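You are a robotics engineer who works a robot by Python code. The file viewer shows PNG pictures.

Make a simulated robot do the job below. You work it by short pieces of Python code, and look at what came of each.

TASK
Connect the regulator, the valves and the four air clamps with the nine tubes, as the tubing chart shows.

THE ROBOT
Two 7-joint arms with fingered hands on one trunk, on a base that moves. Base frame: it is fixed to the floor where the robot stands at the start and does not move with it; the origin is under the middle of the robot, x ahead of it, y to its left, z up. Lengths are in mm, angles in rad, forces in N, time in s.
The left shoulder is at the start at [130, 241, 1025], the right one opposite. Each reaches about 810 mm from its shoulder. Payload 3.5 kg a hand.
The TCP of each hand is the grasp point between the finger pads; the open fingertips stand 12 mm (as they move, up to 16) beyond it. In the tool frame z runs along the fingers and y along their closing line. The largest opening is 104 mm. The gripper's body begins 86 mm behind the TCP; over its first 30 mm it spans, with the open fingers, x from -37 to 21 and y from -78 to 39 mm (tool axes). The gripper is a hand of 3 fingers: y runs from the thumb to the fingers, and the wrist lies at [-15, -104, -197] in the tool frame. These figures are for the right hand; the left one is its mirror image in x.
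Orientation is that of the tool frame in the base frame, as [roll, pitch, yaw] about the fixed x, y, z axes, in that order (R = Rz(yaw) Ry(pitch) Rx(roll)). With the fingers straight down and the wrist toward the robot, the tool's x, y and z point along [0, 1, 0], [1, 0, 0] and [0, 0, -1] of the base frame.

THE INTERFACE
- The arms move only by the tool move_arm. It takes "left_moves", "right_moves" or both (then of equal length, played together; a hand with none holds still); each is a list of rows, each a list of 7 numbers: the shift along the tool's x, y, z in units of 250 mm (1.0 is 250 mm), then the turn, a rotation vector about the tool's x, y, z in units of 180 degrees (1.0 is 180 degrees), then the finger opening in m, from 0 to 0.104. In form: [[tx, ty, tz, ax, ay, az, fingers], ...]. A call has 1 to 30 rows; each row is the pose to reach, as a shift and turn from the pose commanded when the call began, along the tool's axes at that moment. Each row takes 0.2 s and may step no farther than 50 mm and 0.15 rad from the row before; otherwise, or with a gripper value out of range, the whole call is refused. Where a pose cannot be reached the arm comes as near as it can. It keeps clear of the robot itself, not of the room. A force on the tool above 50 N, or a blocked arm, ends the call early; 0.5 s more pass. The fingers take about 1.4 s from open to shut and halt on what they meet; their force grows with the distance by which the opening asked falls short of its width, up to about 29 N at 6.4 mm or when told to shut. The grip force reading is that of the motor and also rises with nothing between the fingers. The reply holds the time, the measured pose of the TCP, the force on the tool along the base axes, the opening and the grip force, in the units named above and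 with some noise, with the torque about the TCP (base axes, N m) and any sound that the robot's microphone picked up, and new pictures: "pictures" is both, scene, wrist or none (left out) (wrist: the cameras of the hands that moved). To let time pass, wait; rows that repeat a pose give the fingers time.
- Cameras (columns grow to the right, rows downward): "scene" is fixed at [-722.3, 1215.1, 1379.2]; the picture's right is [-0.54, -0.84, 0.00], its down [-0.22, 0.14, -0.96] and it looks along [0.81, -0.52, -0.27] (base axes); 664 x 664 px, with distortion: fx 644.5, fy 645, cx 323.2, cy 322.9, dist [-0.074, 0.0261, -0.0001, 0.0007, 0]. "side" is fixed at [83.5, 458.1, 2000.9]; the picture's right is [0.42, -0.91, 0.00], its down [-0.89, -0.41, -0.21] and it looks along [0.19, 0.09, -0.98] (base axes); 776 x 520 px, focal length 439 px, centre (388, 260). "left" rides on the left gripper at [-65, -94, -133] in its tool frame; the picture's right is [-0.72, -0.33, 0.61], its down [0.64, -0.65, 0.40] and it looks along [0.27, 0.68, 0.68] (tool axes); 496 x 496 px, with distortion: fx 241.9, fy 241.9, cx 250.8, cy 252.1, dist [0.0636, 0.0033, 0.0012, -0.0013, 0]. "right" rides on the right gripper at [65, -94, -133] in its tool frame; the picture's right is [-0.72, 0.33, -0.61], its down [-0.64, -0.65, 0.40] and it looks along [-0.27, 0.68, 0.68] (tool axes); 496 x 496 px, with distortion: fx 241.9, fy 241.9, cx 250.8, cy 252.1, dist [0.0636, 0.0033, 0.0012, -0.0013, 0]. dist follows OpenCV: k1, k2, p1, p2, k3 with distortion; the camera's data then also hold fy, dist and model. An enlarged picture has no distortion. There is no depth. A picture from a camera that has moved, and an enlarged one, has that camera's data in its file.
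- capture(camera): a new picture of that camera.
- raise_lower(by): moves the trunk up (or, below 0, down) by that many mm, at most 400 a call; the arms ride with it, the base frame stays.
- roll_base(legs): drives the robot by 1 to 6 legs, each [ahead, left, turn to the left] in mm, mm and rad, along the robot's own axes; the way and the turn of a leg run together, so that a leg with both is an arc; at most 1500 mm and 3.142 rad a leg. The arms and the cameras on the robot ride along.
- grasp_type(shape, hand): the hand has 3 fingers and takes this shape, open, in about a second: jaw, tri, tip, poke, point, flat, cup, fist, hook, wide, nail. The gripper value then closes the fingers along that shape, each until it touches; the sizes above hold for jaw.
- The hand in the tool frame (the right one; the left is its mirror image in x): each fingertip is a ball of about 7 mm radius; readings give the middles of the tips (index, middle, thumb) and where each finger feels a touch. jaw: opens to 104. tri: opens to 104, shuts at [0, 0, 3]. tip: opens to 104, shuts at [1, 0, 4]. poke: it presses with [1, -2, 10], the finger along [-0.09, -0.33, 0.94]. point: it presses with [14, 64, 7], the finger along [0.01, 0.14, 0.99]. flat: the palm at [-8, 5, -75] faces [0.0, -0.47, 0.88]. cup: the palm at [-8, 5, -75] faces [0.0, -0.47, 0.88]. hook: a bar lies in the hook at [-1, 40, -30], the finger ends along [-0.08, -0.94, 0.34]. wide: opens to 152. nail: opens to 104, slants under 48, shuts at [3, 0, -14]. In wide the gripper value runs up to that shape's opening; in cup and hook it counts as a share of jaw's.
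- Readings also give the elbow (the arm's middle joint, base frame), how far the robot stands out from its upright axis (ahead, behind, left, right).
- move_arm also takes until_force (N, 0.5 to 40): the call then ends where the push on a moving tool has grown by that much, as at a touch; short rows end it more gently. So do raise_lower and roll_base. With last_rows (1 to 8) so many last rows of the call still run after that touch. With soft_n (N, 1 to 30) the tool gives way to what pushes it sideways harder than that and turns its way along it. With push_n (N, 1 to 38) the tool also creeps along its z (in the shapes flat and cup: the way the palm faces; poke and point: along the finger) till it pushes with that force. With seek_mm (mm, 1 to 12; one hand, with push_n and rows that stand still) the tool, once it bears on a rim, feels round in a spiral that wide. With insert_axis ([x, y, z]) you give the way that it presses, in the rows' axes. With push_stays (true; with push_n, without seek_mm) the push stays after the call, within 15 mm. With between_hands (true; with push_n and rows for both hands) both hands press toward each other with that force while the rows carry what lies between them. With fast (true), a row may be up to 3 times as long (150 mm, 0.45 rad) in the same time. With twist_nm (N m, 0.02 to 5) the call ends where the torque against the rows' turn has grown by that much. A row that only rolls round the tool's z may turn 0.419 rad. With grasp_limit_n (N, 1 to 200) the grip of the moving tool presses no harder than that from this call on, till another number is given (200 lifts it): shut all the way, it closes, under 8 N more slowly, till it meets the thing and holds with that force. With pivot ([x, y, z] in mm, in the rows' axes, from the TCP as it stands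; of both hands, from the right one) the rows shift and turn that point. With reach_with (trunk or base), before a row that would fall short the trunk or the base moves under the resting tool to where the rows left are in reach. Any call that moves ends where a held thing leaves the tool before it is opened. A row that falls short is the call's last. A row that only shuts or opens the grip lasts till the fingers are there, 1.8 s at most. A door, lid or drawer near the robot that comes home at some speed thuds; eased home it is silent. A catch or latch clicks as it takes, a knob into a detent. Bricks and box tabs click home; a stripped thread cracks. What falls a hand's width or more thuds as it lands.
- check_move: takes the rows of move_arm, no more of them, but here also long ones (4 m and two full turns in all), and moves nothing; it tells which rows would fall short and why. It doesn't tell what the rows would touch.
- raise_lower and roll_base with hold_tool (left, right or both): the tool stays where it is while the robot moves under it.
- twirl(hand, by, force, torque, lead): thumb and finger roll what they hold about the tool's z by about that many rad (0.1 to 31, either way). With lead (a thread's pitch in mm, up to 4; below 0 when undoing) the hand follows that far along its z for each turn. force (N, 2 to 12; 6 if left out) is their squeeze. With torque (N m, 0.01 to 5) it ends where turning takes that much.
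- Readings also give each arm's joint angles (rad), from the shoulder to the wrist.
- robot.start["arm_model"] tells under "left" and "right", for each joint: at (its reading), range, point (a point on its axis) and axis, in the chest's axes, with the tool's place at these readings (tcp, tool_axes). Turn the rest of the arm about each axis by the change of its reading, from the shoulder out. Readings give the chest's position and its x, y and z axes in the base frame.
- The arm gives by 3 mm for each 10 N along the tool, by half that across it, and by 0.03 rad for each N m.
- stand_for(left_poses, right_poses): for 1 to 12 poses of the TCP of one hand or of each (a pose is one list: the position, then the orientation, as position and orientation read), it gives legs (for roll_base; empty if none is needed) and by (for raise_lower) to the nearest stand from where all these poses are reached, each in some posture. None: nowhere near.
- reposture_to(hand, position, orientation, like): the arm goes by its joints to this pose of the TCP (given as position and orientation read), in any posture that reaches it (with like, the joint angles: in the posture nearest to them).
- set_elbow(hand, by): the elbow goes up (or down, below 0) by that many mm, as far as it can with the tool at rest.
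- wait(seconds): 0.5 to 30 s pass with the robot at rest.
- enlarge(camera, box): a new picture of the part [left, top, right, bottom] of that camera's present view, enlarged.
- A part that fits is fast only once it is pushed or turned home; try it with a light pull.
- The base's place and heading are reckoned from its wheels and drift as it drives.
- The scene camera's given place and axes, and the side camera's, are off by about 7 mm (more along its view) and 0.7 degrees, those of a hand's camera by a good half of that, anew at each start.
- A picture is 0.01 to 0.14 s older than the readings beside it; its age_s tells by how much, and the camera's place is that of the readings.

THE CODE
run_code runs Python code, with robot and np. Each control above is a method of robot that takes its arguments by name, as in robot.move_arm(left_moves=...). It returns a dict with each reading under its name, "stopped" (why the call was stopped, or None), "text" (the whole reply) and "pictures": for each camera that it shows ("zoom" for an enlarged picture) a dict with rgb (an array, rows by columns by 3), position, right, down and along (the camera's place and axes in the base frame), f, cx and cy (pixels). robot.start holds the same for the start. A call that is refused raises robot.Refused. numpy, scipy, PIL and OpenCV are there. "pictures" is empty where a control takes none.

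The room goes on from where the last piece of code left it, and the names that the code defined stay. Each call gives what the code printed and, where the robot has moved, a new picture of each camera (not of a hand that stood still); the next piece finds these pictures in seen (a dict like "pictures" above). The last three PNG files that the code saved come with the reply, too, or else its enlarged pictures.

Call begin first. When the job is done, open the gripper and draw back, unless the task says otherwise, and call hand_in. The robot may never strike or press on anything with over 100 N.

Request:
begin()

```text
The code runs in /workdir/runs/start0.
time: 0.0
left_position: [372.0, 428.8, 1128.5]
left_orientation: [-3.141, 0.0, 1.57]
left_contact_force: [0.0, -0.4, 0.3]
left_ft_torque: [-0.03, -0.01, -0.01]
left_width: 103.6
left_grip_force: 0.1
left_shape: jaw
left_fingertips: [[-5.8, 58.1, 3.5], [10.8, 58.8, 3.9], [0.3, -58.6, 1.6]]
left_joint angles: [0.696, 1.768, 0.656, 1.88, 1.883, -1.873, 0.445]
left_elbow: [123.9, 535.6, 1103.1]
right_position: [504.4, 16.5, 1197.1]
right_orientation: [3.141, -0.001, 1.57]
right_contact_force: [0.1, -0.6, 0.4]
right_ft_torque: [0.0, 0.04, -0.01]
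right_width: 103.8
right_grip_force: 0.0
right_shape: jaw
right_fingertips: [[6.3, 58.3, 2.9], [-11.6, 59.3, 4.2], [0.0, -58.5, 1.8]]
right_joint angles: [2.55, 0.0, -1.098, 1.155, 1.386, -2.011, 1.119]
right_elbow: [358.7, -215.4, 1220.2]
trunk travel left (down, up): [-125.0, 629.0]
robot x, y, heading: [-6.2, -2.3, -0.006]
stands out: [580.0, 240.0, 600.0, 303.0]
chest position: [110.8, 0.7, 1030.9]
chest axes: [[0.9513, 0.0, -0.3082], [0.0, 1.0, 0.0], [0.3082, 0.0, 0.9513]]
at 0 s; pictures: scene, right, left, side
```

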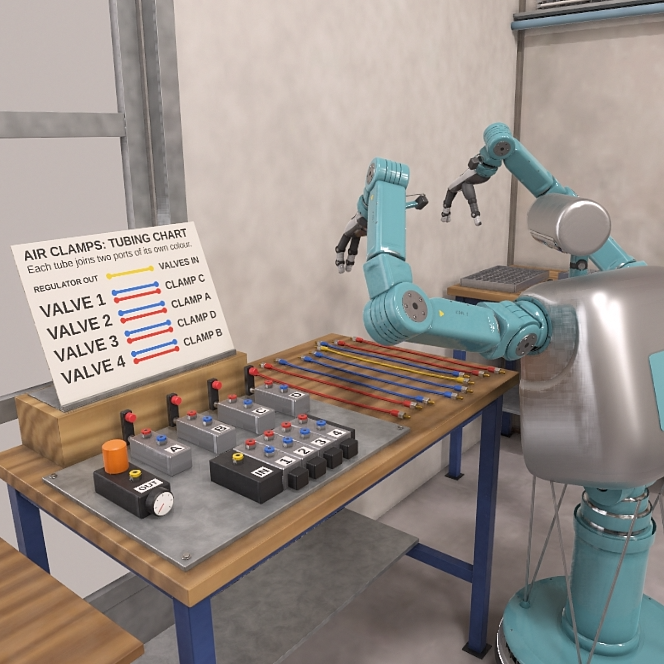

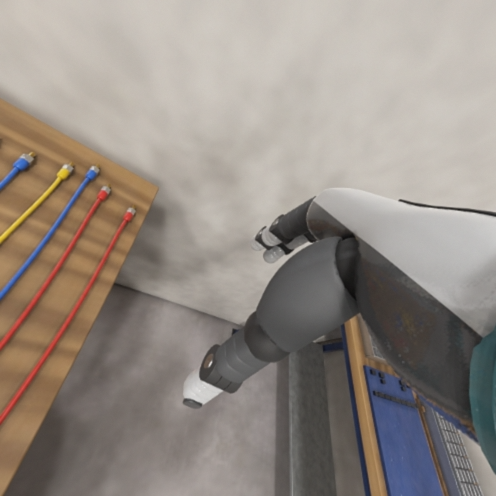

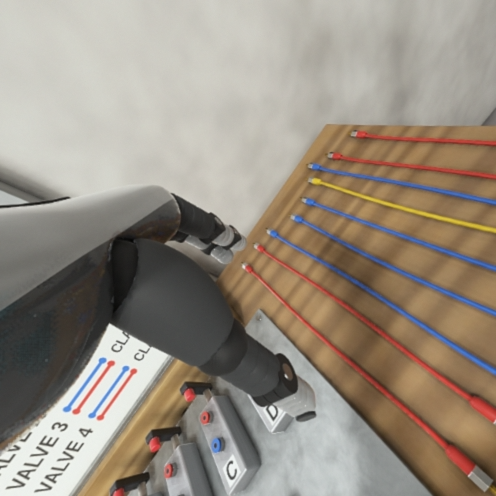

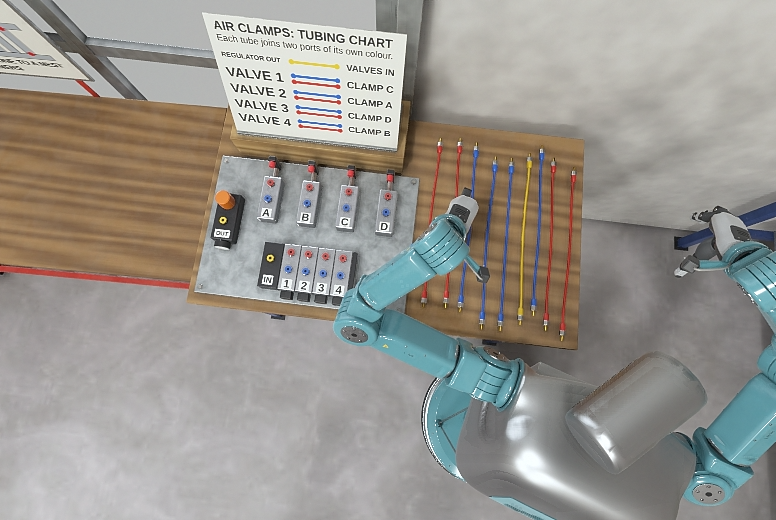

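```python
import pickle, json
print(robot.start.keys())
print(json.dumps(robot.start['arm_model'],default=lambda o: np.asarray(o).tolist()))
for k,v in robot.start['pictures'].items():
    print(k,{a:b for a,b in v.items() if a!='rgb'})
r=robot.enlarge(camera='side',box=[190,140,430,340])
r=robot.enlarge(camera='side',box=[400,120,600,350])
r=robot.enlarge(camera='scene',box=[0,210,250,420])
print(r['text'])
```

```text
dict_keys(['stopped', 'text', 'time', 'left_position', 'left_orientation', 'left_contact_force', 'left_ft_torque', 'left_width', 'left_grip_force', 'left_shape', 'left_fingertips', 'left_joint angles', 'left_elbow', 'right_position', 'right_orientation', 'right_contact_force', 'right_ft_torque', 'right_width', 'right_grip_force', 'right_shape', 'right_fingertips', 'right_joint angles', 'right_elbow', 'trunk travel left (down, up)', 'robot x, y, heading', 'stands out', 'chest position', 'chest axes', 'pictures', 'arm_model'])
{"left": {"at": [0.69708, 1.76784, 0.65555, 1.87937, 1.88269, -1.87239, 0.44558], "range": [[-1.15192, 2.96706], [-0.40143, 2.56563], [-2.56563, 2.56563], [0.03491, 2.51327], [-2.86234, 2.86234], [-2.00713, 2.00713], [-3.00197, 3.00197]], "point": [[20.0, 173.5, 0.0], [20.0, 240.5, 0.0], [8.6, 329.3, 13.6], [-11.5, 532.9, 73.0], [9.5, 522.0, 163.6], [57.1, 444.1, 329.5], [102.1, 444.1, 297.9]], "axis": [[0.0, -1.0, 0.0], [0.7667, 0.0, 0.642], [0.1256, -0.9807, -0.15], [0.9665, 0.1551, -0.2046], [-0.2515, 0.4115, -0.8761], [-0.2474, -0.9024, -0.3528], [-0.8188, 0.0, 0.5741]], "slides": [false, false, false, false, false, false, false], "tcp": [217.2, 429.0, 174.1], "tool_axes": [[0.0, 1.0, 0.0], [0.9513, 0.0, 0.3084], [0.3084, 0.0, -0.9513]]}, "right": {"at": [2.54975, 0.00035, -1.09746, 1.15488, 1.38632, -2.00992, 1.11806], "range":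 [[-1.15192, 2.96706], [-0.40143, 2.56563], [-2.56563, 2.56563], [0.03491, 2.51327], [-2.86234, 2.86234], [-2.00713, 2.00713], [-3.00197, 3.00197]], "point": [[20.0, -173.5, 0.0], [20.0, -240.5, 0.0], [70.5, -240.5, 75.1], [177.4, -215.0, 257.6], [185.7, -152.9, 327.1], [162.9, 1.3, 434.6], [208.0, 1.2, 403.0]], "axis": [[0.0, -1.0, 0.0], [0.8299, 0.0, -0.5579], [0.5579, -0.0003, 0.8299], [-0.7387, -0.4558, 0.4965], [-0.1204, 0.8141, 0.5682], [0.5163, -0.4375, 0.7362], [0.8186, -0.0004, -0.5744]], "slides": [false, false, false, false, false, false, false], "tcp": [323.1, 16.3, 279.2], "tool_axes": [[0.0004, 1.0, -0.0001], [0.9514, -0.0003, 0.3081], [0.3081, -0.0002, -0.9514]]}}
scene {'position': array([-722.3, 1215.1, 1379.2]), 'right': array([-0.5379, -0.843 ,  0.    ]), 'down': array([-0.2237,  0.1428, -0.9641]), 'along': array([ 0.8128, -0.5186, -0.2654]), 'f': 644.5, 'cx': 323.2, 'cy': 322.9, 'fy': 645.0, 'dist': array([-0.074 ,  0.0261, -0.0001,  0.0007,  0.    ]), 'model': 'radial', 'age_s': 0.025}
right {'position': array([ 410.6,   81.2, 1329.1]), 'right': array([ 0.3247, -0.7194,  0.6141]), 'down': array([-0.654 , -0.6398, -0.4037]), 'along': array([ 0.6833, -0.2704, -0.6782]), 'f': 241.9, 'cx': 250.8, 'cy': 252.1, 'fy': 241.9, 'dist': array([ 0.0636,  0.0033,  0.0012, -0.0013,  0.    ]), 'model': 'radial', 'age_s': 0.055}
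left {'position': array([ 275.9,  364.3, 1261.6]), 'right': array([-0.3267, -0.7195, -0.6129]), 'down': array([-0.6524,  0.6408, -0.4046]), 'along': array([ 0.6839,  0.2677, -0.6788]), 'f': 241.9, 'cx': 250.8, 'cy': 252.1, 'fy': 241.9, 'dist': array([ 0.0636,  0.0033,  0.0012, -0.0013,  0.    ]), 'model': 'radial', 'age_s': 0.047}
side {'position': array([  83.5,  458.1, 2000.9]), 'right': array([ 0.4202, -0.9074,  0.    ]), 'down': array([-0.8874, -0.411 , -0.2087]), 'along': array([ 0.1894,  0.0877, -0.978 ]), 'f': 438.8, 'cx': 388.0, 'cy': 260.0, 'age_s': 0.041}
2.59 times; it has an f, cx and cy of its own
at 0 s; pictures: 002_zoom.png, 003_zoom.png, 004_zoom.png
```

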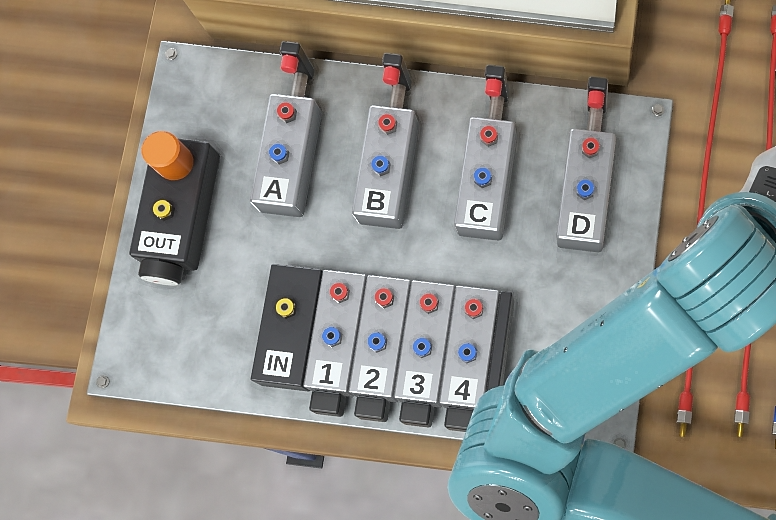

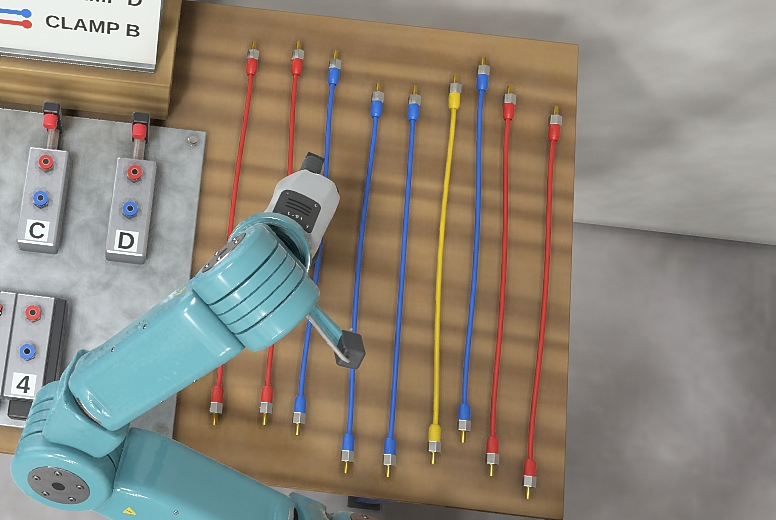

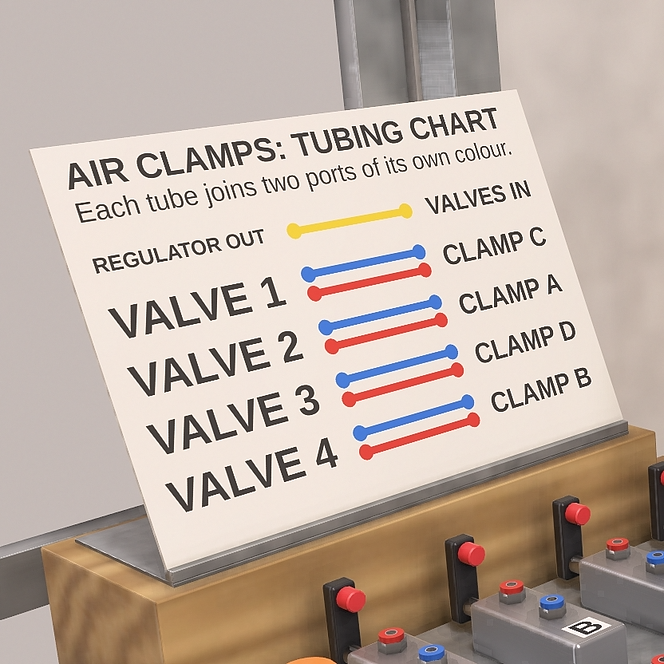

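```python
r=robot.enlarge(camera='scene',box=[80,370,360,540])
r=robot.enlarge(camera='scene',box=[380,340,510,430])
r=robot.enlarge(camera='left',box=[400,370,496,496])
```

```text
at 0 s; pictures: 005_zoom.png, 006_zoom.png, 007_zoom.png
```

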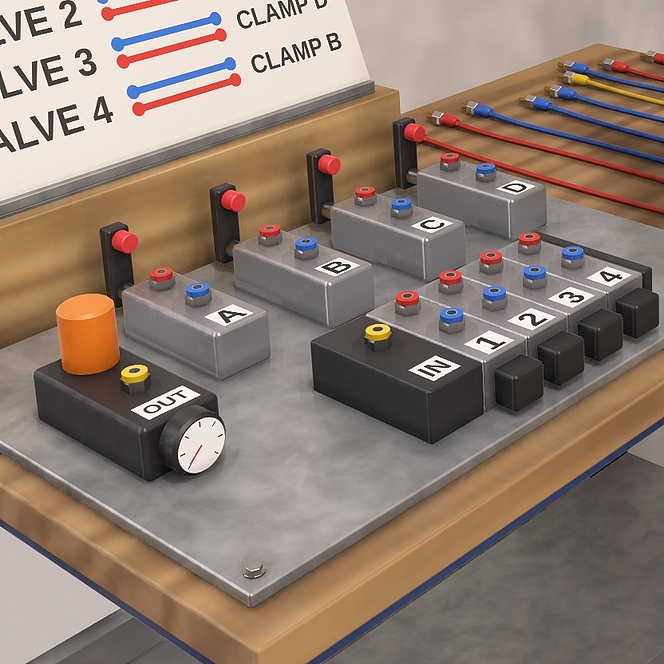

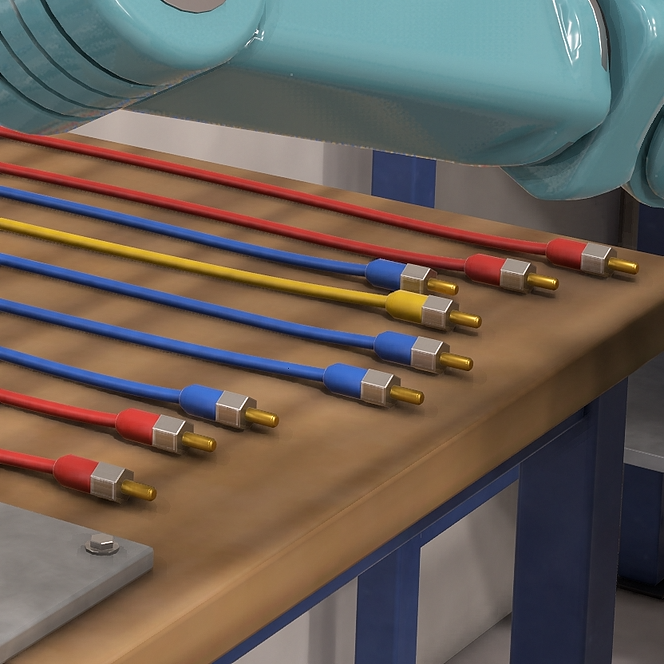

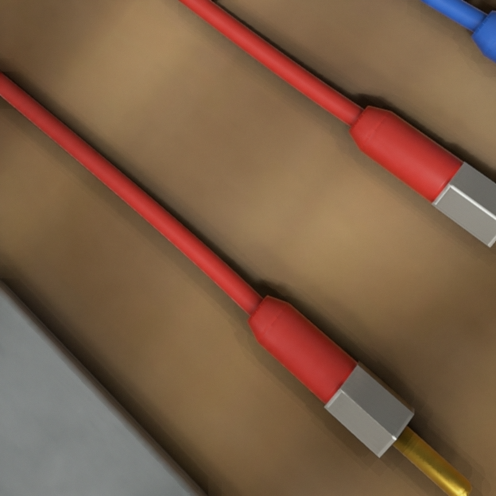

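```python
import cv2, numpy as np
from PIL import Image, ImageDraw
from scipy.spatial.transform import Rotation as Rot
np.set_printoptions(precision=2,suppress=True,linewidth=160)
def Kd(p):
    K=np.array([[p['f'],0,p['cx']],[0,p.get('fy',p['f']),p['cy']],[0,0,1.]])
    d=np.array(p['dist'],float) if 'dist' in p else np.zeros(5)
    return K,d
def camR(p):
    R=np.array([p['right'],p['down'],p['along']],float)
    u,_,vt=np.linalg.svd(R); return u@vt
def ray(p,uv):
    K,d=Kd(p)
    x=cv2.undistortPoints(np.array(uv,float).reshape(-1,1,2),K,d).reshape(-1,2)[0]
    v=camR(p).T@np.array([x[0],x[1],1.]); return np.array(p['position'],float),v/np.linalg.norm(v)
def proj(p,X):
    K,d=Kd(p); X=np.array(X,float).reshape(-1,3)
    Y=(X-p['position'])@camR(p).T
    return cv2.projectPoints(Y,np.zeros(3),np.zeros(3),K,d)[0].reshape(-1,2)
def tri(obs):
    A=np.zeros((3,3));b=np.zeros(3);rs=[ray(p,uv) for p,uv in obs]
    for o,v in rs:
        M=np.eye(3)-np.outer(v,v);A+=M;b+=M@o
    X=np.linalg.solve(A,b)
    return X,[np.linalg.norm(np.cross(X-o,v)) for o,v in rs]
def onz(p,uv,z):
    o,v=ray(p,uv); return o+v*(z-o[2])/v[2]
def zoom(cam,box):
    return robot.enlarge(camera=cam,box=[int(b) for b in box])['pictures']['zoom']
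zs=zoom('side',[190,140,430,340]); zc=zoom('scene',[80,370,360,540])
zs2=zoom('side',[400,120,600,350]); zc2=zoom('scene',[380,340,510,430])
print({a:b for a,b in zs.items() if a!='rgb'})
P={'OUT':((161,208),(134,371)),'IN':((284,306),(377,329)),
'Ar':((286,110),(161,272)),'Ab':((277,152),(198,287)),'Br':((387,122),(270,229)),'Bb':((380,164),(306,242)),
'Cr':((488,133),(365,190)),'Cb':((482,176),(401,202)),'Dr':((591,146),(450,156)),'Db':((586,188),(486,167)),
'1r':((339,291),(407,296)),'1b':((331,336),(451,313)),'2r':((383,296),(450,275)),'2b':((377,341),(494,291)),
'3r':((428,301),(490,255)),'3b':((422,346),(534,270)),'4r':((473,307),(529,237)),'4b':((467,352),(572,251))}
ports0={}
for k,(a,b) in P.items():
    X,e=tri([(zs,a),(zc,b)]); ports0[k]=X; print(k,X,np.round(e,1))
for a,b in [((215,425),(156,494)),((265,425),(215,446)),((298,435),(278,422)),((346,473),(423,398)),((389,477),(472,364)),((434,464),(481,323)),((463,442),(458,289)),((492,475),(558,285)),((528,498),(638,269))]:
    print(tri([(zs2,a),(zc2,b)]))
```

```text
{'position': array([  83.5,  458.1, 2000.9]), 'right': array([ 0.42, -0.91,  0.  ]), 'down': array([-0.89, -0.41, -0.21]), 'along': array([ 0.19,  0.09, -0.98]), 'f': 1140.9, 'cx': 590.8, 'cy': 312.0, 'age_s': 0.041}
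OUT [207.38 986.94 890.55] [11.9 11.9]
IN [169.09 826.54 892.81] [11.5 11.5]
Ar [353.8  922.38 889.21] [11.9 11.9]
Ab [309.   908.48 890.91] [12.1 12.1]
Br [385.27 821.78 889.86] [12.1 12.1]
Bb [341.69 807.87 890.81] [11.6 11.6]
Cr [417.3  721.96 891.46] [12.2 12.2]
Cb [373.38 707.92 891.81] [11.5 11.5]
Dr [448.97 620.89 891.96] [11.5 11.5]
Db [406.03 606.76 891.83] [11.4 11.4]
1r [205.76 784.72 892.1 ] [11.1 11.1]
1b [161.92 771.04 892.75] [10.8 10.8]
2r [219.16 742.28 892.92] [11.4 11.4]
2b [176.33 727.62 892.8 ] [10.9 10.9]
3r [233.26 699.52 893.41] [11.3 11.3]
3b [190.2  684.97 893.52] [11. 11.]
4r [246.4  656.38 893.43] [11.4 11.4]
4b [203.35 642.28 893.74] [10.9 10.9]
(array([221.47, 413.63, 841.38]), [np.float64(12.278555165519782), np.float64(12.278555165519895)])
(array([245.98, 360.81, 841.45]), [np.float64(12.184315160005289), np.float64(12.18431516000514)])
(array([251.2 , 321.23, 841.5 ]), [np.float64(12.41436871651787), np.float64(12.414368716517856)])
(array([233.5 , 254.11, 843.5 ]), [np.float64(12.71405418513277), np.float64(12.714054185132767)])
(array([250.18, 207.6 , 843.71]), [np.float64(12.519322153458857), np.float64(12.519322153458985)])
(array([285.96, 165.77, 843.17]), [np.float64(12.521694293326002), np.float64(12.521694293325874)])
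(array([323.15, 144.21, 844.17]), [np.float64(13.135318688941457), np.float64(13.13531868894147)])
(array([301.64, 100.18, 843.8 ]), [np.float64(13.249165322569812), np.float64(13.249165322569748)])
(array([294.22,  53.85, 844.85]), [np.float64(13.274939642205752), np.float64(13.274939642205824)])
at 0 s; pictures: 009_zoom.png, 010_zoom.png, 011_zoom.png
```

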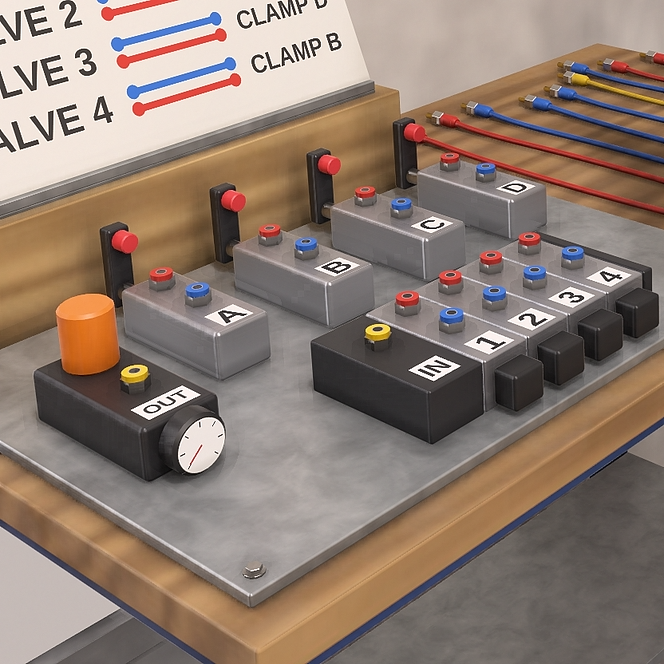

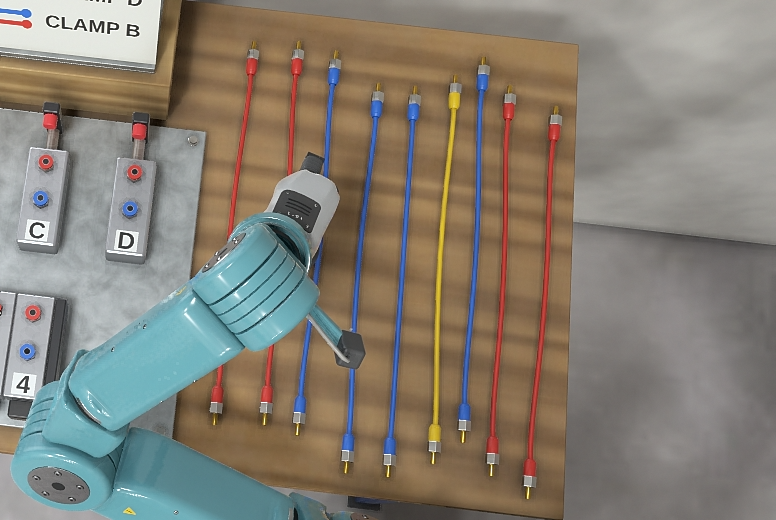

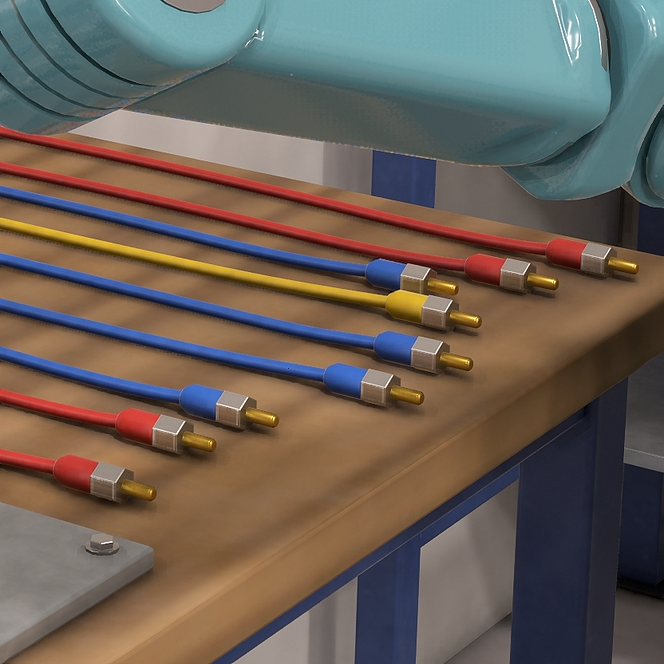

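```python
import time
S=dict(robot.start)
def upd(r):
    for k,v in r.items():
        if k not in('pictures',): S[k]=v
    return r
def pose(h):
    return np.array(S[h+'_position'],float),Rot.from_euler('xyz',S[h+'_orientation']).as_matrix()
def brief(r=None):
    r=r or S
    print('t',S['time'],'stopped',r.get('stopped'),'base',S.get('robot x, y, heading'))
    for h in('left','right'):
        print(' ',h,S[h+'_position'],S[h+'_orientation'],'F',S[h+'_contact_force'],'w',S[h+'_width'],'g',S[h+'_grip_force'],'q',S[h+'_joint angles'])
r=upd(robot.raise_lower(by=125)); print(r['text'])
r=upd(robot.raise_lower(by=125)); print(r['text'])
```

```text
time: 2.1
left_position: [373.0, 429.7, 1253.6]
left_orientation: [-3.14, 0.005, 1.571]
left_contact_force: [-0.5, 0.0, 0.3]
left_ft_torque: [0.0, -0.02, 0.02]
left_width: 103.6
left_grip_force: 0.0
left_shape: jaw
left_fingertips: [[-5.8, 58.1, 3.5], [10.8, 58.8, 3.9], [0.3, -58.6, 1.6]]
left_joint angles: [0.539, 1.948, 0.417, 1.789, 1.953, -1.6, 0.358]
left_elbow: [61.6, 515.0, 1275.2]
right_position: [505.0, 15.5, 1321.4]
right_orientation: [-3.136, 0.001, 1.571]
right_contact_force: [0.6, -0.3, 0.3]
right_ft_torque: [0.02, 0.01, -0.03]
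right_width: 103.8
right_grip_force: 0.1
right_shape: jaw
right_fingertips: [[6.3, 58.3, 2.9], [-11.6, 59.3, 4.2], [0.0, -58.5, 1.8]]
right_joint angles: [2.327, -0.101, -0.965, 0.927, 1.122, -2.007, 0.909]
right_elbow: [322.3, -186.1, 1329.3]
trunk travel left (down, up): [-250.0, 504.0]
robot x, y, heading: [-6.1, -2.3, -0.006]
stands out: [582.0, 240.0, 587.0, 299.0]
chest position: [63.5, -0.8, 1152.8]
chest axes: [[0.9848, -0.0001, -0.1736], [0.0001, 1.0, 0.0], [0.1736, 0.0, 0.9848]]
time: 4.3
left_position: [371.9, 428.9, 1380.1]
left_orientation: [3.138, -0.002, 1.57]
left_contact_force: [0.0, -0.3, 0.2]
left_ft_torque: [0.0, 0.06, -0.02]
left_width: 103.6
left_grip_force: 0.0
left_shape: jaw
left_fingertips: [[-5.8, 58.1, 3.5], [10.8, 58.8, 3.9], [0.3, -58.6, 1.6]]
left_joint angles: [0.314, 2.037, 0.407, 1.719, 1.983, -1.468, 0.314]
left_elbow: [41.4, 506.6, 1426.8]
right_position: [506.2, 16.0, 1445.0]
right_orientation: [-3.14, 0.004, 1.572]
right_contact_force: [-0.6, 0.3, 0.6]
right_ft_torque: [-0.01, 0.01, 0.0]
right_width: 103.8
right_grip_force: 0.0
right_shape: jaw
right_fingertips: [[6.3, 58.3, 2.9], [-11.6, 59.3, 4.2], [0.0, -58.5, 1.8]]
right_joint angles: [2.161, -0.237, -0.693, 0.719, 0.733, -2.004, 0.698]
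right_elbow: [287.4, -149.6, 1437.9]
trunk travel left (down, up): [-375.0, 379.0]
robot x, y, heading: [-6.1, -2.3, -0.006]
stands out: [581.0, 240.0, 576.0, 304.0]
chest position: [27.6, -1.1, 1278.6]
chest axes: [[0.997, 0.0, -0.0769], [0.0, 1.0, 0.0], [0.0769, 0.0, 0.997]]
at 4 s; pictures: scene, right, left, side
```

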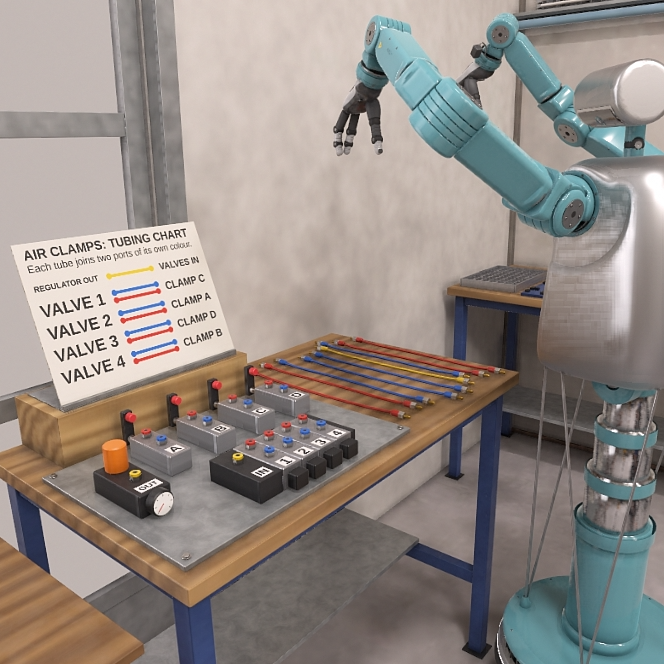

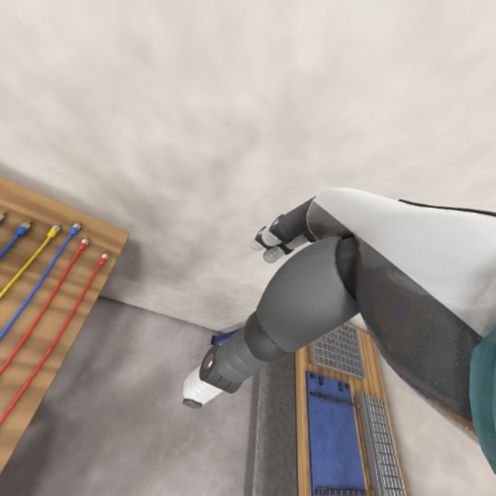

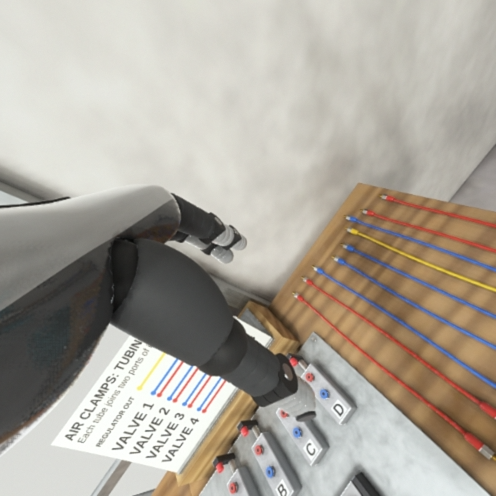

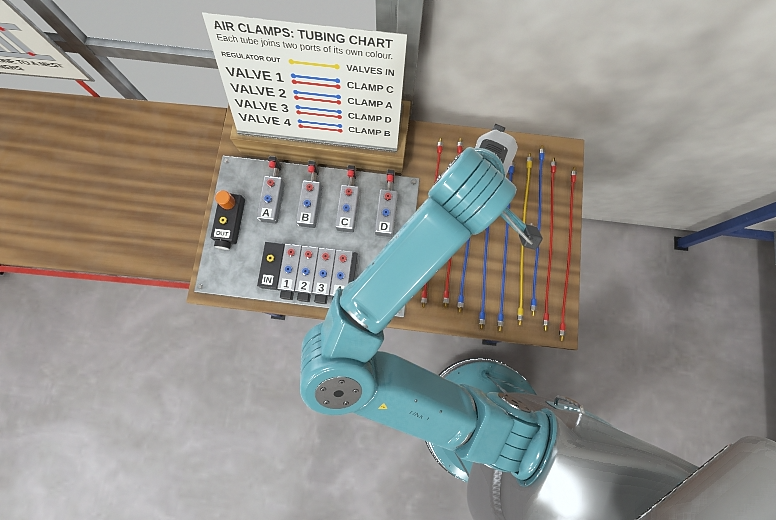

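```python
AM=robot.start['arm_model']
def rv(v): return Rot.from_rotvec(v).as_matrix()
def _rod(a,t):
    K=np.array([[0,-a[2],a[1]],[a[2],0,-a[0]],[-a[1],a[0],0]]); return np.eye(3)+np.sin(t)*K+(1-np.cos(t))*K@K
MD={}
for h in('left','right'):
    m=AM[h]; ax=np.array(m['axis'],float); ax/=np.linalg.norm(ax,axis=1)[:,None]
    T=np.array(m['tool_axes'],float).T; u,_,vt=np.linalg.svd(T)
    MD[h]=dict(at=np.array(m['at']),rng=np.array(m['range']),pt=np.array(m['point'],float),ax=ax,tcp=np.array(m['tcp'],float),R=u@vt)
def chest():
    R=np.array(S['chest axes'],float).T; u,_,vt=np.linalg.svd(R); return np.array(S['chest position'],float),u@vt
def fk(h,q,ch=None,full=False):
    m=MD[h]; c,C=ch or chest(); R=C.copy(); t=c.copy(); pts=[];axs=[]
    for i in range(7):
        p=R@m['pt'][i]+t; a=R@m['ax'][i]; pts.append(p);axs.append(a)
        Q=_rod(a,q[i]-m['at'][i]); R=Q@R; t=Q@(t-p)+p
    P=R@m['tcp']+t; RR=R@m['R']
    if full: return P,RR,np.array(pts),np.array(axs)
    return P,RR
for h in('left','right'):
    P,R,pts,axs=fk(h,S[h+'_joint angles'],full=True); p,Rm=pose(h)
    print(P-p,Rot.from_matrix(R@Rm.T).as_rotvec()); print('joints in tool',((pts-P)@R)[3:], (axs@R)[5:])
def mv(**k):
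    return upd(robot.move_arm(**k))
def hold(h,w,n=1,**k):
    return mv(**{h+'_moves':[[0,0,0,0,0,0,w/1000]]*n},**k)
r=hold('left',0); print(r['text'])
z1=zoom('scene',[305,60,415,170])
r=upd(robot.grasp_type(shape='tip',hand='left')); r=hold('left',12); print(S['left_fingertips'])
z2=zoom('scene',[305,60,415,170])
r=upd(robot.grasp_type(shape='tri',hand='left')); r=hold('left',12); print(S['left_fingertips'])
z3=zoom('scene',[305,60,415,170])
```

```text
[-0.27 -0.68 -1.28] [0. 0. 0.]
joints in tool [[  75.98 -332.53  -46.79]
 [  73.26 -259.14 -104.87]
 [  15.11 -104.37 -197.2 ]
 [  15.1   -71.31 -153.26]] [[-0.95 -0.25  0.19]
 [ 0.   -0.6  -0.8 ]]
[-2.07 -0.41  1.35] [ 0. -0. -0.]
joints in tool [[-168.53 -215.77    8.69]
 [-125.61 -161.79  -54.56]
 [ -15.07 -104.5  -197.21]
 [ -15.16  -71.36 -153.24]] [[-0.77  0.51 -0.39]
 [-0.    0.6   0.8 ]]
time: 8.5
left_position: [370.8, 429.1, 1380.3]
left_orientation: [3.136, -0.002, 1.57]
left_contact_force: [-0.2, 0.2, 0.6]
left_mean force: [-0.09, 0.01, -0.14]
left_ft_torque: [0.01, 0.01, 0.0]
left_width: 0.2
left_grip_force: 21.0
left_shape: jaw
left_fingertips: [[-6.7, 2.9, 4.3], [10.8, 2.8, 4.0], [0.3, -8.2, 2.6]]
left_joint angles: [0.314, 2.037, 0.408, 1.719, 1.984, -1.468, 0.314]
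left_elbow: [41.4, 506.6, 1426.8]
right_position: [504.6, 15.9, 1446.0]
right_orientation: [3.141, 0.004, 1.572]
right_contact_force: [-0.7, -0.4, 0.1]
right_mean force: [-0.08, -0.02, 0.05]
right_ft_torque: [0.0, -0.01, 0.01]
right_width: 103.8
right_grip_force: 0.1
right_shape: jaw
right_fingertips: [[6.3, 58.3, 2.9], [-11.6, 59.3, 4.2], [0.0, -58.5, 1.8]]
right_joint angles: [2.161, -0.236, -0.695, 0.719, 0.733, -2.004, 0.696]
right_elbow: [287.6, -150.4, 1439.5]
left joints allow a turn about the tool's z of: [1.571, -1.745]
trunk travel left (down, up): [-375.0, 379.0]
robot x, y, heading: [-6.2, -2.3, -0.006]
stands out: [580.0, 240.0, 576.0, 304.0]
chest position: [27.1, -1.2, 1278.7]
chest axes: [[0.9971, 0.0, -0.0765], [0.0, 1.0, 0.0], [0.0765, 0.0, 0.9971]]
[[-1.8, 8.8, 3.5], [9.1, -3.9, -48.4], [-0.1, -12.9, 1.7]]
[[-8.7, 8.5, 2.6], [9.5, 9.0, 1.9], [-1.3, -5.8, -0.3]]
at 15 s; pictures: scene, left, side, 016_zoom.png, 019_zoom.png, 022_zoom.png
```

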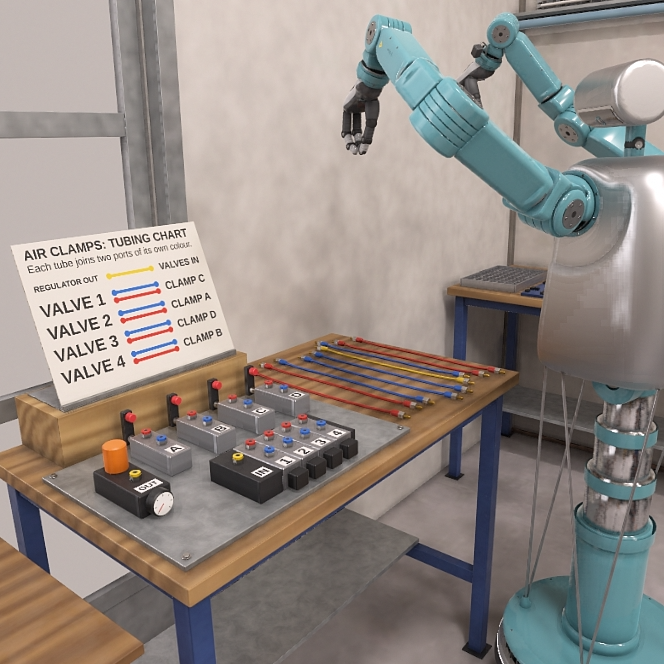

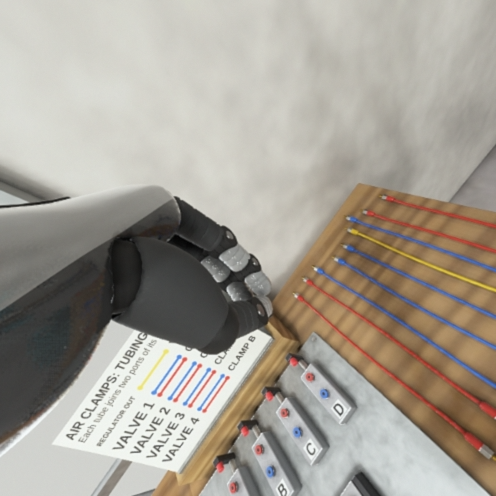

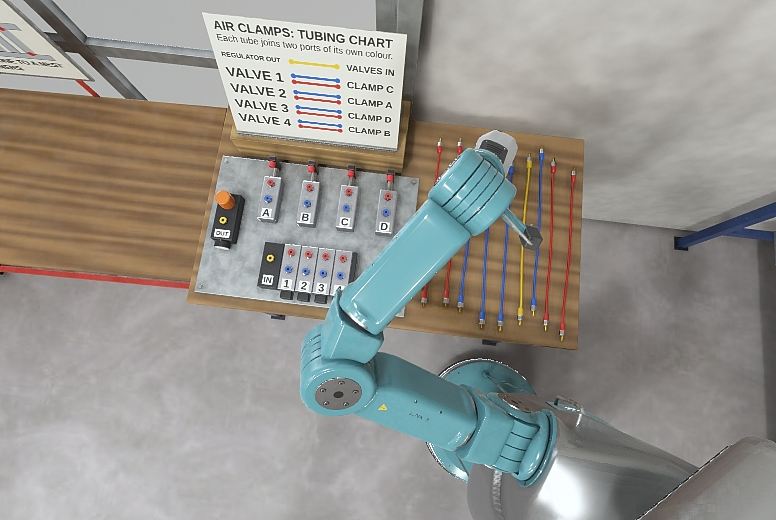

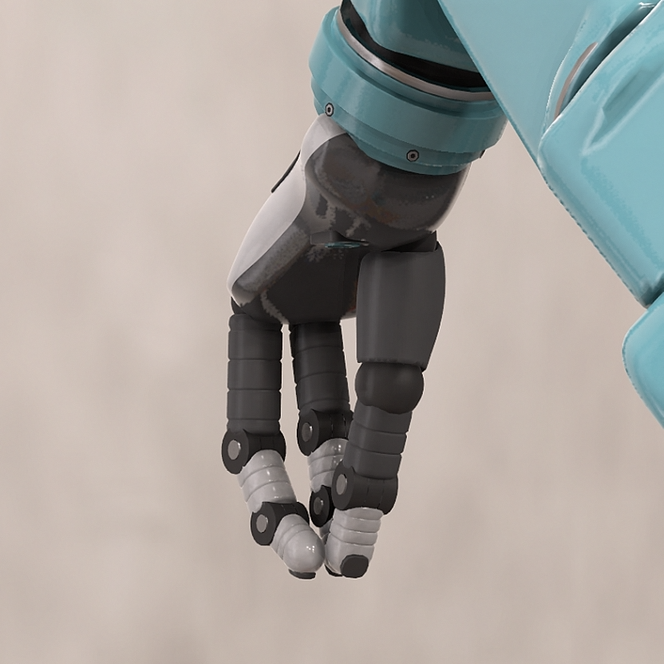

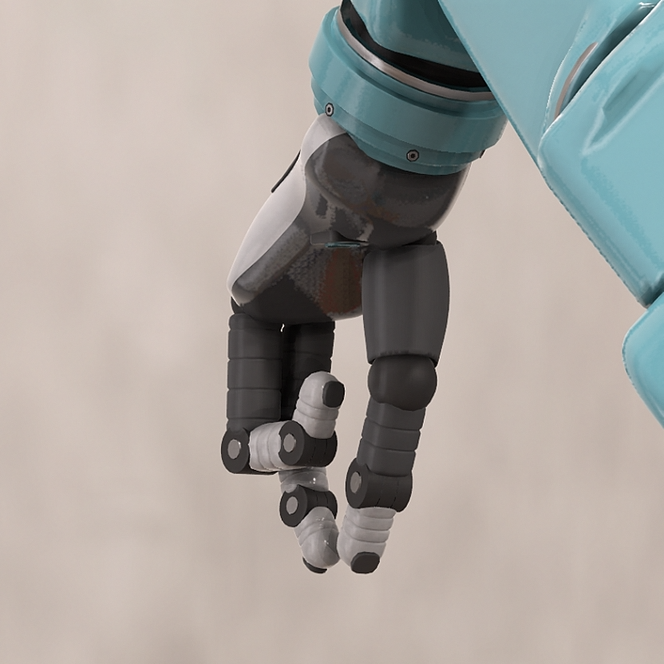

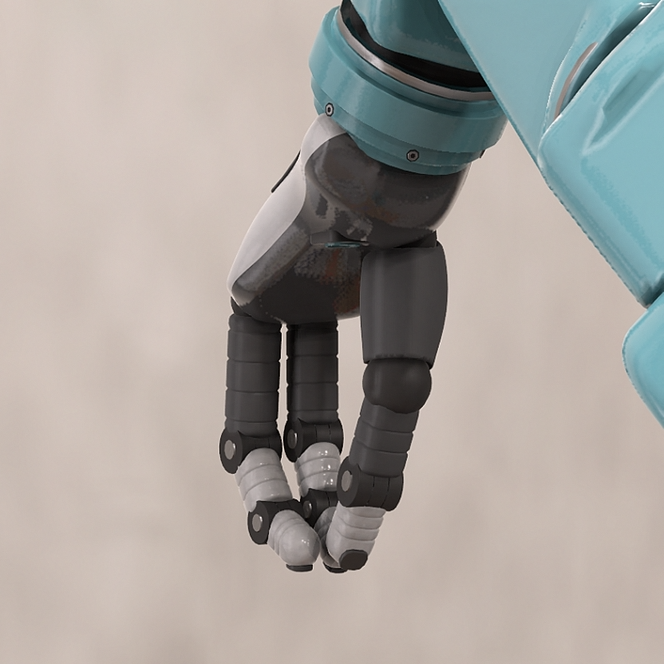

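```python
r=upd(robot.grasp_type(shape='tip',hand='left')); r=upd(robot.grasp_type(shape='tip',hand='right'))
r=upd(robot.roll_base(legs=[[0,0,0.316],[0,600,0]])); print(r['text'])
```

```text
time: 21.3
left_position: [36.9, 1102.3, 1379.3]
left_orientation: [-3.14, 0.003, 1.879]
left_contact_force: [0.5, -0.2, 0.1]
left_ft_torque: [0.02, 0.04, 0.02]
left_width: 103.8
left_grip_force: 0.0
left_shape: tip
left_fingertips: [[0.1, 59.5, 2.6], [9.3, -4.0, -47.3], [-0.4, -59.6, 2.5]]
left_joint angles: [0.312, 2.039, 0.408, 1.714, 1.99, -1.471, 0.312]
left_elbow: [-301.5, 1076.6, 1429.2]
right_position: [290.7, 749.6, 1447.1]
right_orientation: [3.141, -0.001, 1.878]
right_contact_force: [0.3, 0.3, -0.6]
right_ft_torque: [0.05, 0.03, -0.01]
right_width: 103.8
right_grip_force: 0.1
right_shape: tip
right_fingertips: [[1.0, 57.8, 2.3], [-8.4, -4.3, -47.3], [0.4, -59.9, 2.5]]
right_joint angles: [2.159, -0.236, -0.693, 0.719, 0.733, -2.004, 0.7]
right_elbow: [135.6, 523.9, 1438.9]
trunk travel left (down, up): [-373.0, 381.0]
robot x, y, heading: [-187.7, 584.7, 0.315]
stands out: [572.0, 240.0, 575.0, 305.0]
chest position: [-160.8, 590.3, 1279.6]
chest axes: [[0.9499, 0.303, -0.0765], [-0.3038, 0.9527, 0.0006], [0.073, 0.0226, 0.9971]]
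at 21 s; pictures: scene, right, left, side
```

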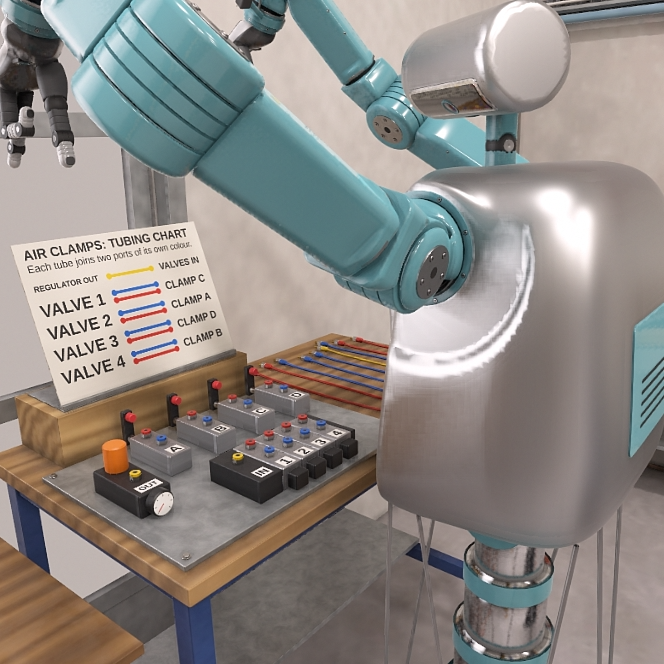

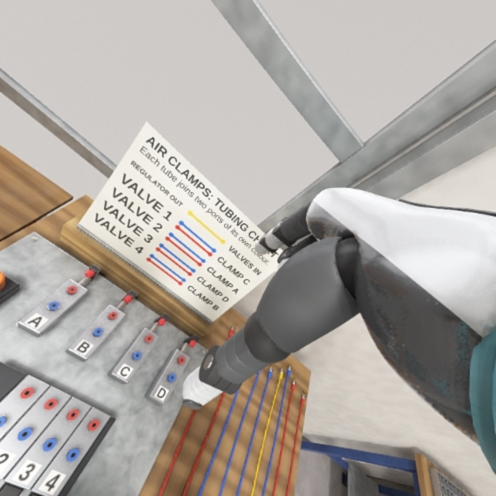

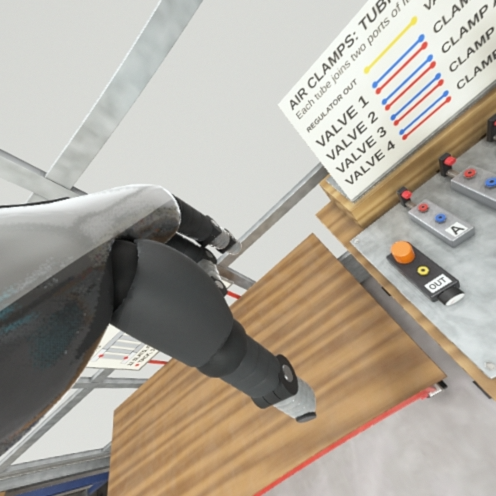

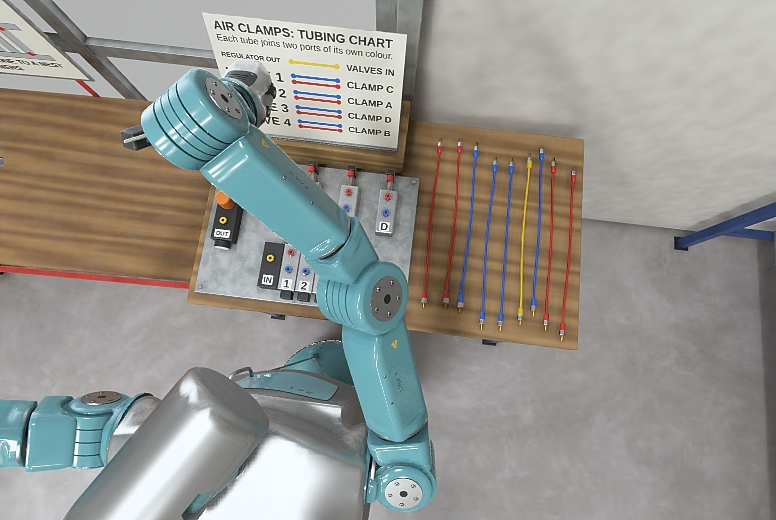

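```python
from scipy.optimize import least_squares
from scipy.spatial.transform import Slerp
D=np.pi/180; KZ=np.array([0,0,1.])
def Rz(a): return rv([0,0,a])
WB={'yaw':0.31,'t':np.zeros(3)}   # bench -> odometry
def b2o(P,R=None):
    Q=Rz(WB['yaw']); p=np.asarray(P,float)@Q.T+WB['t']
    return p if R is None else (p,Q@R)
def o2b(P,R=None):
    Q=Rz(WB['yaw']); p=(np.asarray(P,float)-WB['t'])@Q
    return p if R is None else (p,Q.T@R)
def bpose(h): return o2b(*pose(h))
def frame(h,z,i):
    x=i if h=='right' else -i
    return np.column_stack([x,np.cross(z,x),z])
def Rins(h,phi,th=45,s=1):   # s=1 index toward the pin
    e=np.array([np.cos(phi*D),np.sin(phi*D),0]);c,n=np.cos(th*D),np.sin(th*D)
    return frame(h,-e*c-KZ*n,s*(-KZ*c+e*n))
def Rpick(h,al,th=45,s=1):
    a=np.array([np.cos(al*D),np.sin(al*D),0]);c,n=np.cos(th*D),np.sin(th*D)
    return frame(h,a*n-KZ*c,s*(a*c+KZ*n))
def logR(R): return Rot.from_matrix(R).as_rotvec()
def ik(h,P,R,q0,ch=None,it=60,center=0.0):
    m=MD[h]; q=np.array(q0,float); lo,hi=m['rng'].T; mid=(lo+hi)/2
    for k in range(it):
        p,r,pts,axs=fk(h,q,ch,True)
        e=np.r_[(P-p)/300,logR(R@r.T)]
        J=np.vstack([np.cross(axs,p-pts).T/300,axs.T])
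        Jp=J.T@np.linalg.inv(J@J.T+1e-3*np.eye(6))
        dq=Jp@e
        if center and k<it-10:
            g=-((q-mid)/((hi-lo)/2))**5; dq+=center*(np.eye(7)-Jp@J)@g
        n=np.abs(dq).max()
        if n>0.4: dq*=0.4/n
        q=np.clip(q+dq,lo+0.02,hi-0.02)
        if n<1e-4: break
    p,r=fk(h,q,ch)
    return q,np.linalg.norm(P-p)+300*np.linalg.norm(logR(R@r.T))
def margin(h,q):
    lo,hi=MD[h]['rng'].T; return np.minimum(q-lo,hi-q).min()
def chest_at(u,v,hd,z):  # bench frame
    zz=[905,1031,1153,1279,1400,1650]; ah=np.interp(z,zz,[170,117,70,34,15,0]); ln=np.interp(z,zz,[.45,.313,.1745,.077,.03,0])
    Q=Rz(hd*D); return np.array([u,v,z])+Q@[ah,0,0],Q@rv([0,ln,0])
rng_=np.random.default_rng(0)
def sols(h,P,R,ch,n=12):
    lo,hi=MD[h]['rng'].T; out=[]
    for i in range(n):
        q,e=ik(h,P,R,lo+(hi-lo)*(0.15+0.7*rng_.random(7)),ch,center=0.3)
        if e<2 and not any(np.abs(q-o).max()<0.4 for o in out): out.append(q)
    return sorted(out,key=lambda q:-margin(h,q))
def show(h,P,R,ch,n=12,top=3):
    for q in sols(h,np.array(P,float),R,ch,n)[:top]:
        pts=fk(h,q,ch,True)[2]; print('   ',h,q,'m%.2f'%margin(h,q),'elbow',pts[3].round(),'wrist',pts[5].round())
for hd,z in[(0,1200),(-25,1200)]:
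    print('heading',hd,z)
    ch=chest_at(50,150,hd,z)
    for s in(1,-1):
        print(' near R s',s); show('right',[330,150,842],Rpick('right',180,45,s),ch)
        print(' far L s',s); show('left',[740,150,842],Rpick('left',0,45,s),ch)
    ch=chest_at(50,680,hd,z)
    print(' valve R'); show('right',[435,600,910],Rins('right',165),ch)
    print(' clamp L'); show('left',[617,720,910],Rins('left',127),ch)
    print(' clamp L up'); show('left',[617,720,910],Rins('left',70,45,-1),ch)
```

```text
heading 0 1200
 near R s 1
    right [ 0.88  0.42 -1.21  1.62  1.78 -1.31 -0.37] m0.70 elbow [ 327. -188.  992.] wrist [480.  46. 971.]
    right [ 1.48  0.39 -2.04  1.62 -0.63  0.8   2.41] m0.53 elbow [ 405. -180. 1118.] wrist [480.  45. 971.]
 far L s 1
 near R s -1
    right [ 1.48 -0.26 -2.06  1.13  2.09 -1.91  2.7 ] m0.10 elbow [ 401.   13. 1121.] wrist [459. 254. 992.]
    right [ 1.48 -0.26 -2.05  1.13 -1.06  1.91 -0.43] m0.09 elbow [ 401.   12. 1119.] wrist [459. 254. 992.]
 far L s -1
    left [ 1.13  0.16 -1.17  0.94 -1.98  0.49  1.86] m0.56 elbow [ 386.  413. 1042.] wrist [611. 254. 992.]
    left [ 1.12  0.15 -1.13  0.94  1.14 -0.51 -1.3 ] m0.55 elbow [ 384.  411. 1039.] wrist [611. 254. 992.]
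    left [ 1.54  0.13 -2.11  0.94 -0.94  0.05  1.68] m0.45 elbow [ 422.  406. 1133.] wrist [611. 254. 992.]
 valve R
 clamp L
    left [ 1.24  0.46 -1.19  1.16 -1.09  1.18  0.79] m0.83 elbow [ 384. 1030. 1080.] wrist [ 623.  886. 1060.]
 clamp L up
    left [ 1.15  0.61 -1.24  1.45  1.6  -0.62  0.45] m1.02 elbow [ 354. 1072. 1067.] wrist [ 570.  897. 1039.]
    left [ 0.76  0.3  -0.47  1.45  1.14 -1.12  0.31] m0.70 elbow [317. 997. 975.] wrist [ 570.  897. 1039.]
    left [ 1.13  0.61 -1.19  1.45 -1.57  0.65 -2.7 ] m0.31 elbow [ 352. 1070. 1061.] wrist [ 570.  897. 1039.]
heading -25 1200
 near R s 1
    right [ 1.06 -0.18 -1.42  1.01  1.86 -1.5  -0.65] m0.22 elbow [ 265. -125. 1023.] wrist [480.  46. 971.]
    right [ 1.25 -0.18 -1.74  1.01 -0.92  1.32  2.4 ] m0.22 elbow [ 287. -135. 1063.] wrist [480.  45. 971.]
 far L s 1
    left [ 1.53  0.26 -2.12  1.13 -2.24  1.61  0.27] m0.40 elbow [ 506.  261. 1129.] wrist [590.  46. 971.]
    left [ 0.7  -0.16 -0.13  1.13 -1.02 -1.54  2.42] m0.24 elbow [364. 211. 961.] wrist [590.  46. 971.]
    left [ 0.7  -0.21 -0.05  1.13  2.03  1.49 -0.75] m0.19 elbow [357. 200. 963.] wrist [590.  46. 971.]
 near R s -1
 far L s -1
    left [ 1.28  0.96 -1.65  1.58  0.38 -0.33  0.05] m0.91 elbow [ 479.  470. 1113.] wrist [611. 254. 992.]
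    left [ 0.46  0.41 -0.14  1.58  0.7  -0.9  -1.33] m0.81 elbow [373. 393. 942.] wrist [611. 254. 992.]
    left [ 0.49  0.54 -0.29  1.59 -2.4   0.81  1.95] m0.46 elbow [388. 420. 959.] wrist [611. 254. 992.]
 valve R
    right [ 0.57  0.2  -1.1   2.19  0.23 -1.23 -0.68] m0.32 elbow [127. 341. 929.] wrist [ 284.  532. 1060.]
    right [ 1.17  0.32 -1.63  2.19  0.23 -1.08 -0.  ] m0.32 elbow [ 217.  261. 1044.] wrist [ 284.  532. 1060.]
 clamp L
    left [ 1.18  1.26 -1.37  1.71 -0.76  0.83  0.72] m0.81 elbow [ 433. 1075. 1142.] wrist [ 623.  886. 1060.]
    left [ 0.79  1.2  -0.86  1.71 -0.97  0.94  0.85] m0.81 elbow [ 421. 1074. 1105.] wrist [ 623.  886. 1060.]
    left [ 0.5   1.03 -0.41  1.71 -1.21  1.14  0.97] m0.81 elbow [ 404. 1060. 1053.] wrist [ 623.  886. 1060.]
 clamp L up
    left [ 0.93  1.36 -1.24  1.9   1.62 -0.27  0.64] m0.61 elbow [ 406. 1099. 1142.] wrist [ 570.  897. 1039.]
    left [ 0.33  1.21 -0.48  1.9   1.48 -0.5   0.63] m0.61 elbow [ 381. 1098. 1087.] wrist [ 570.  897. 1039.]
    left [ 0.37  1.24 -0.54  1.9  -1.65  0.47 -2.51] m0.49 elbow [ 384. 1099. 1094.] wrist [ 570.  897. 1039.]
at 21 s; pictures: none, as the robot has not moved
```

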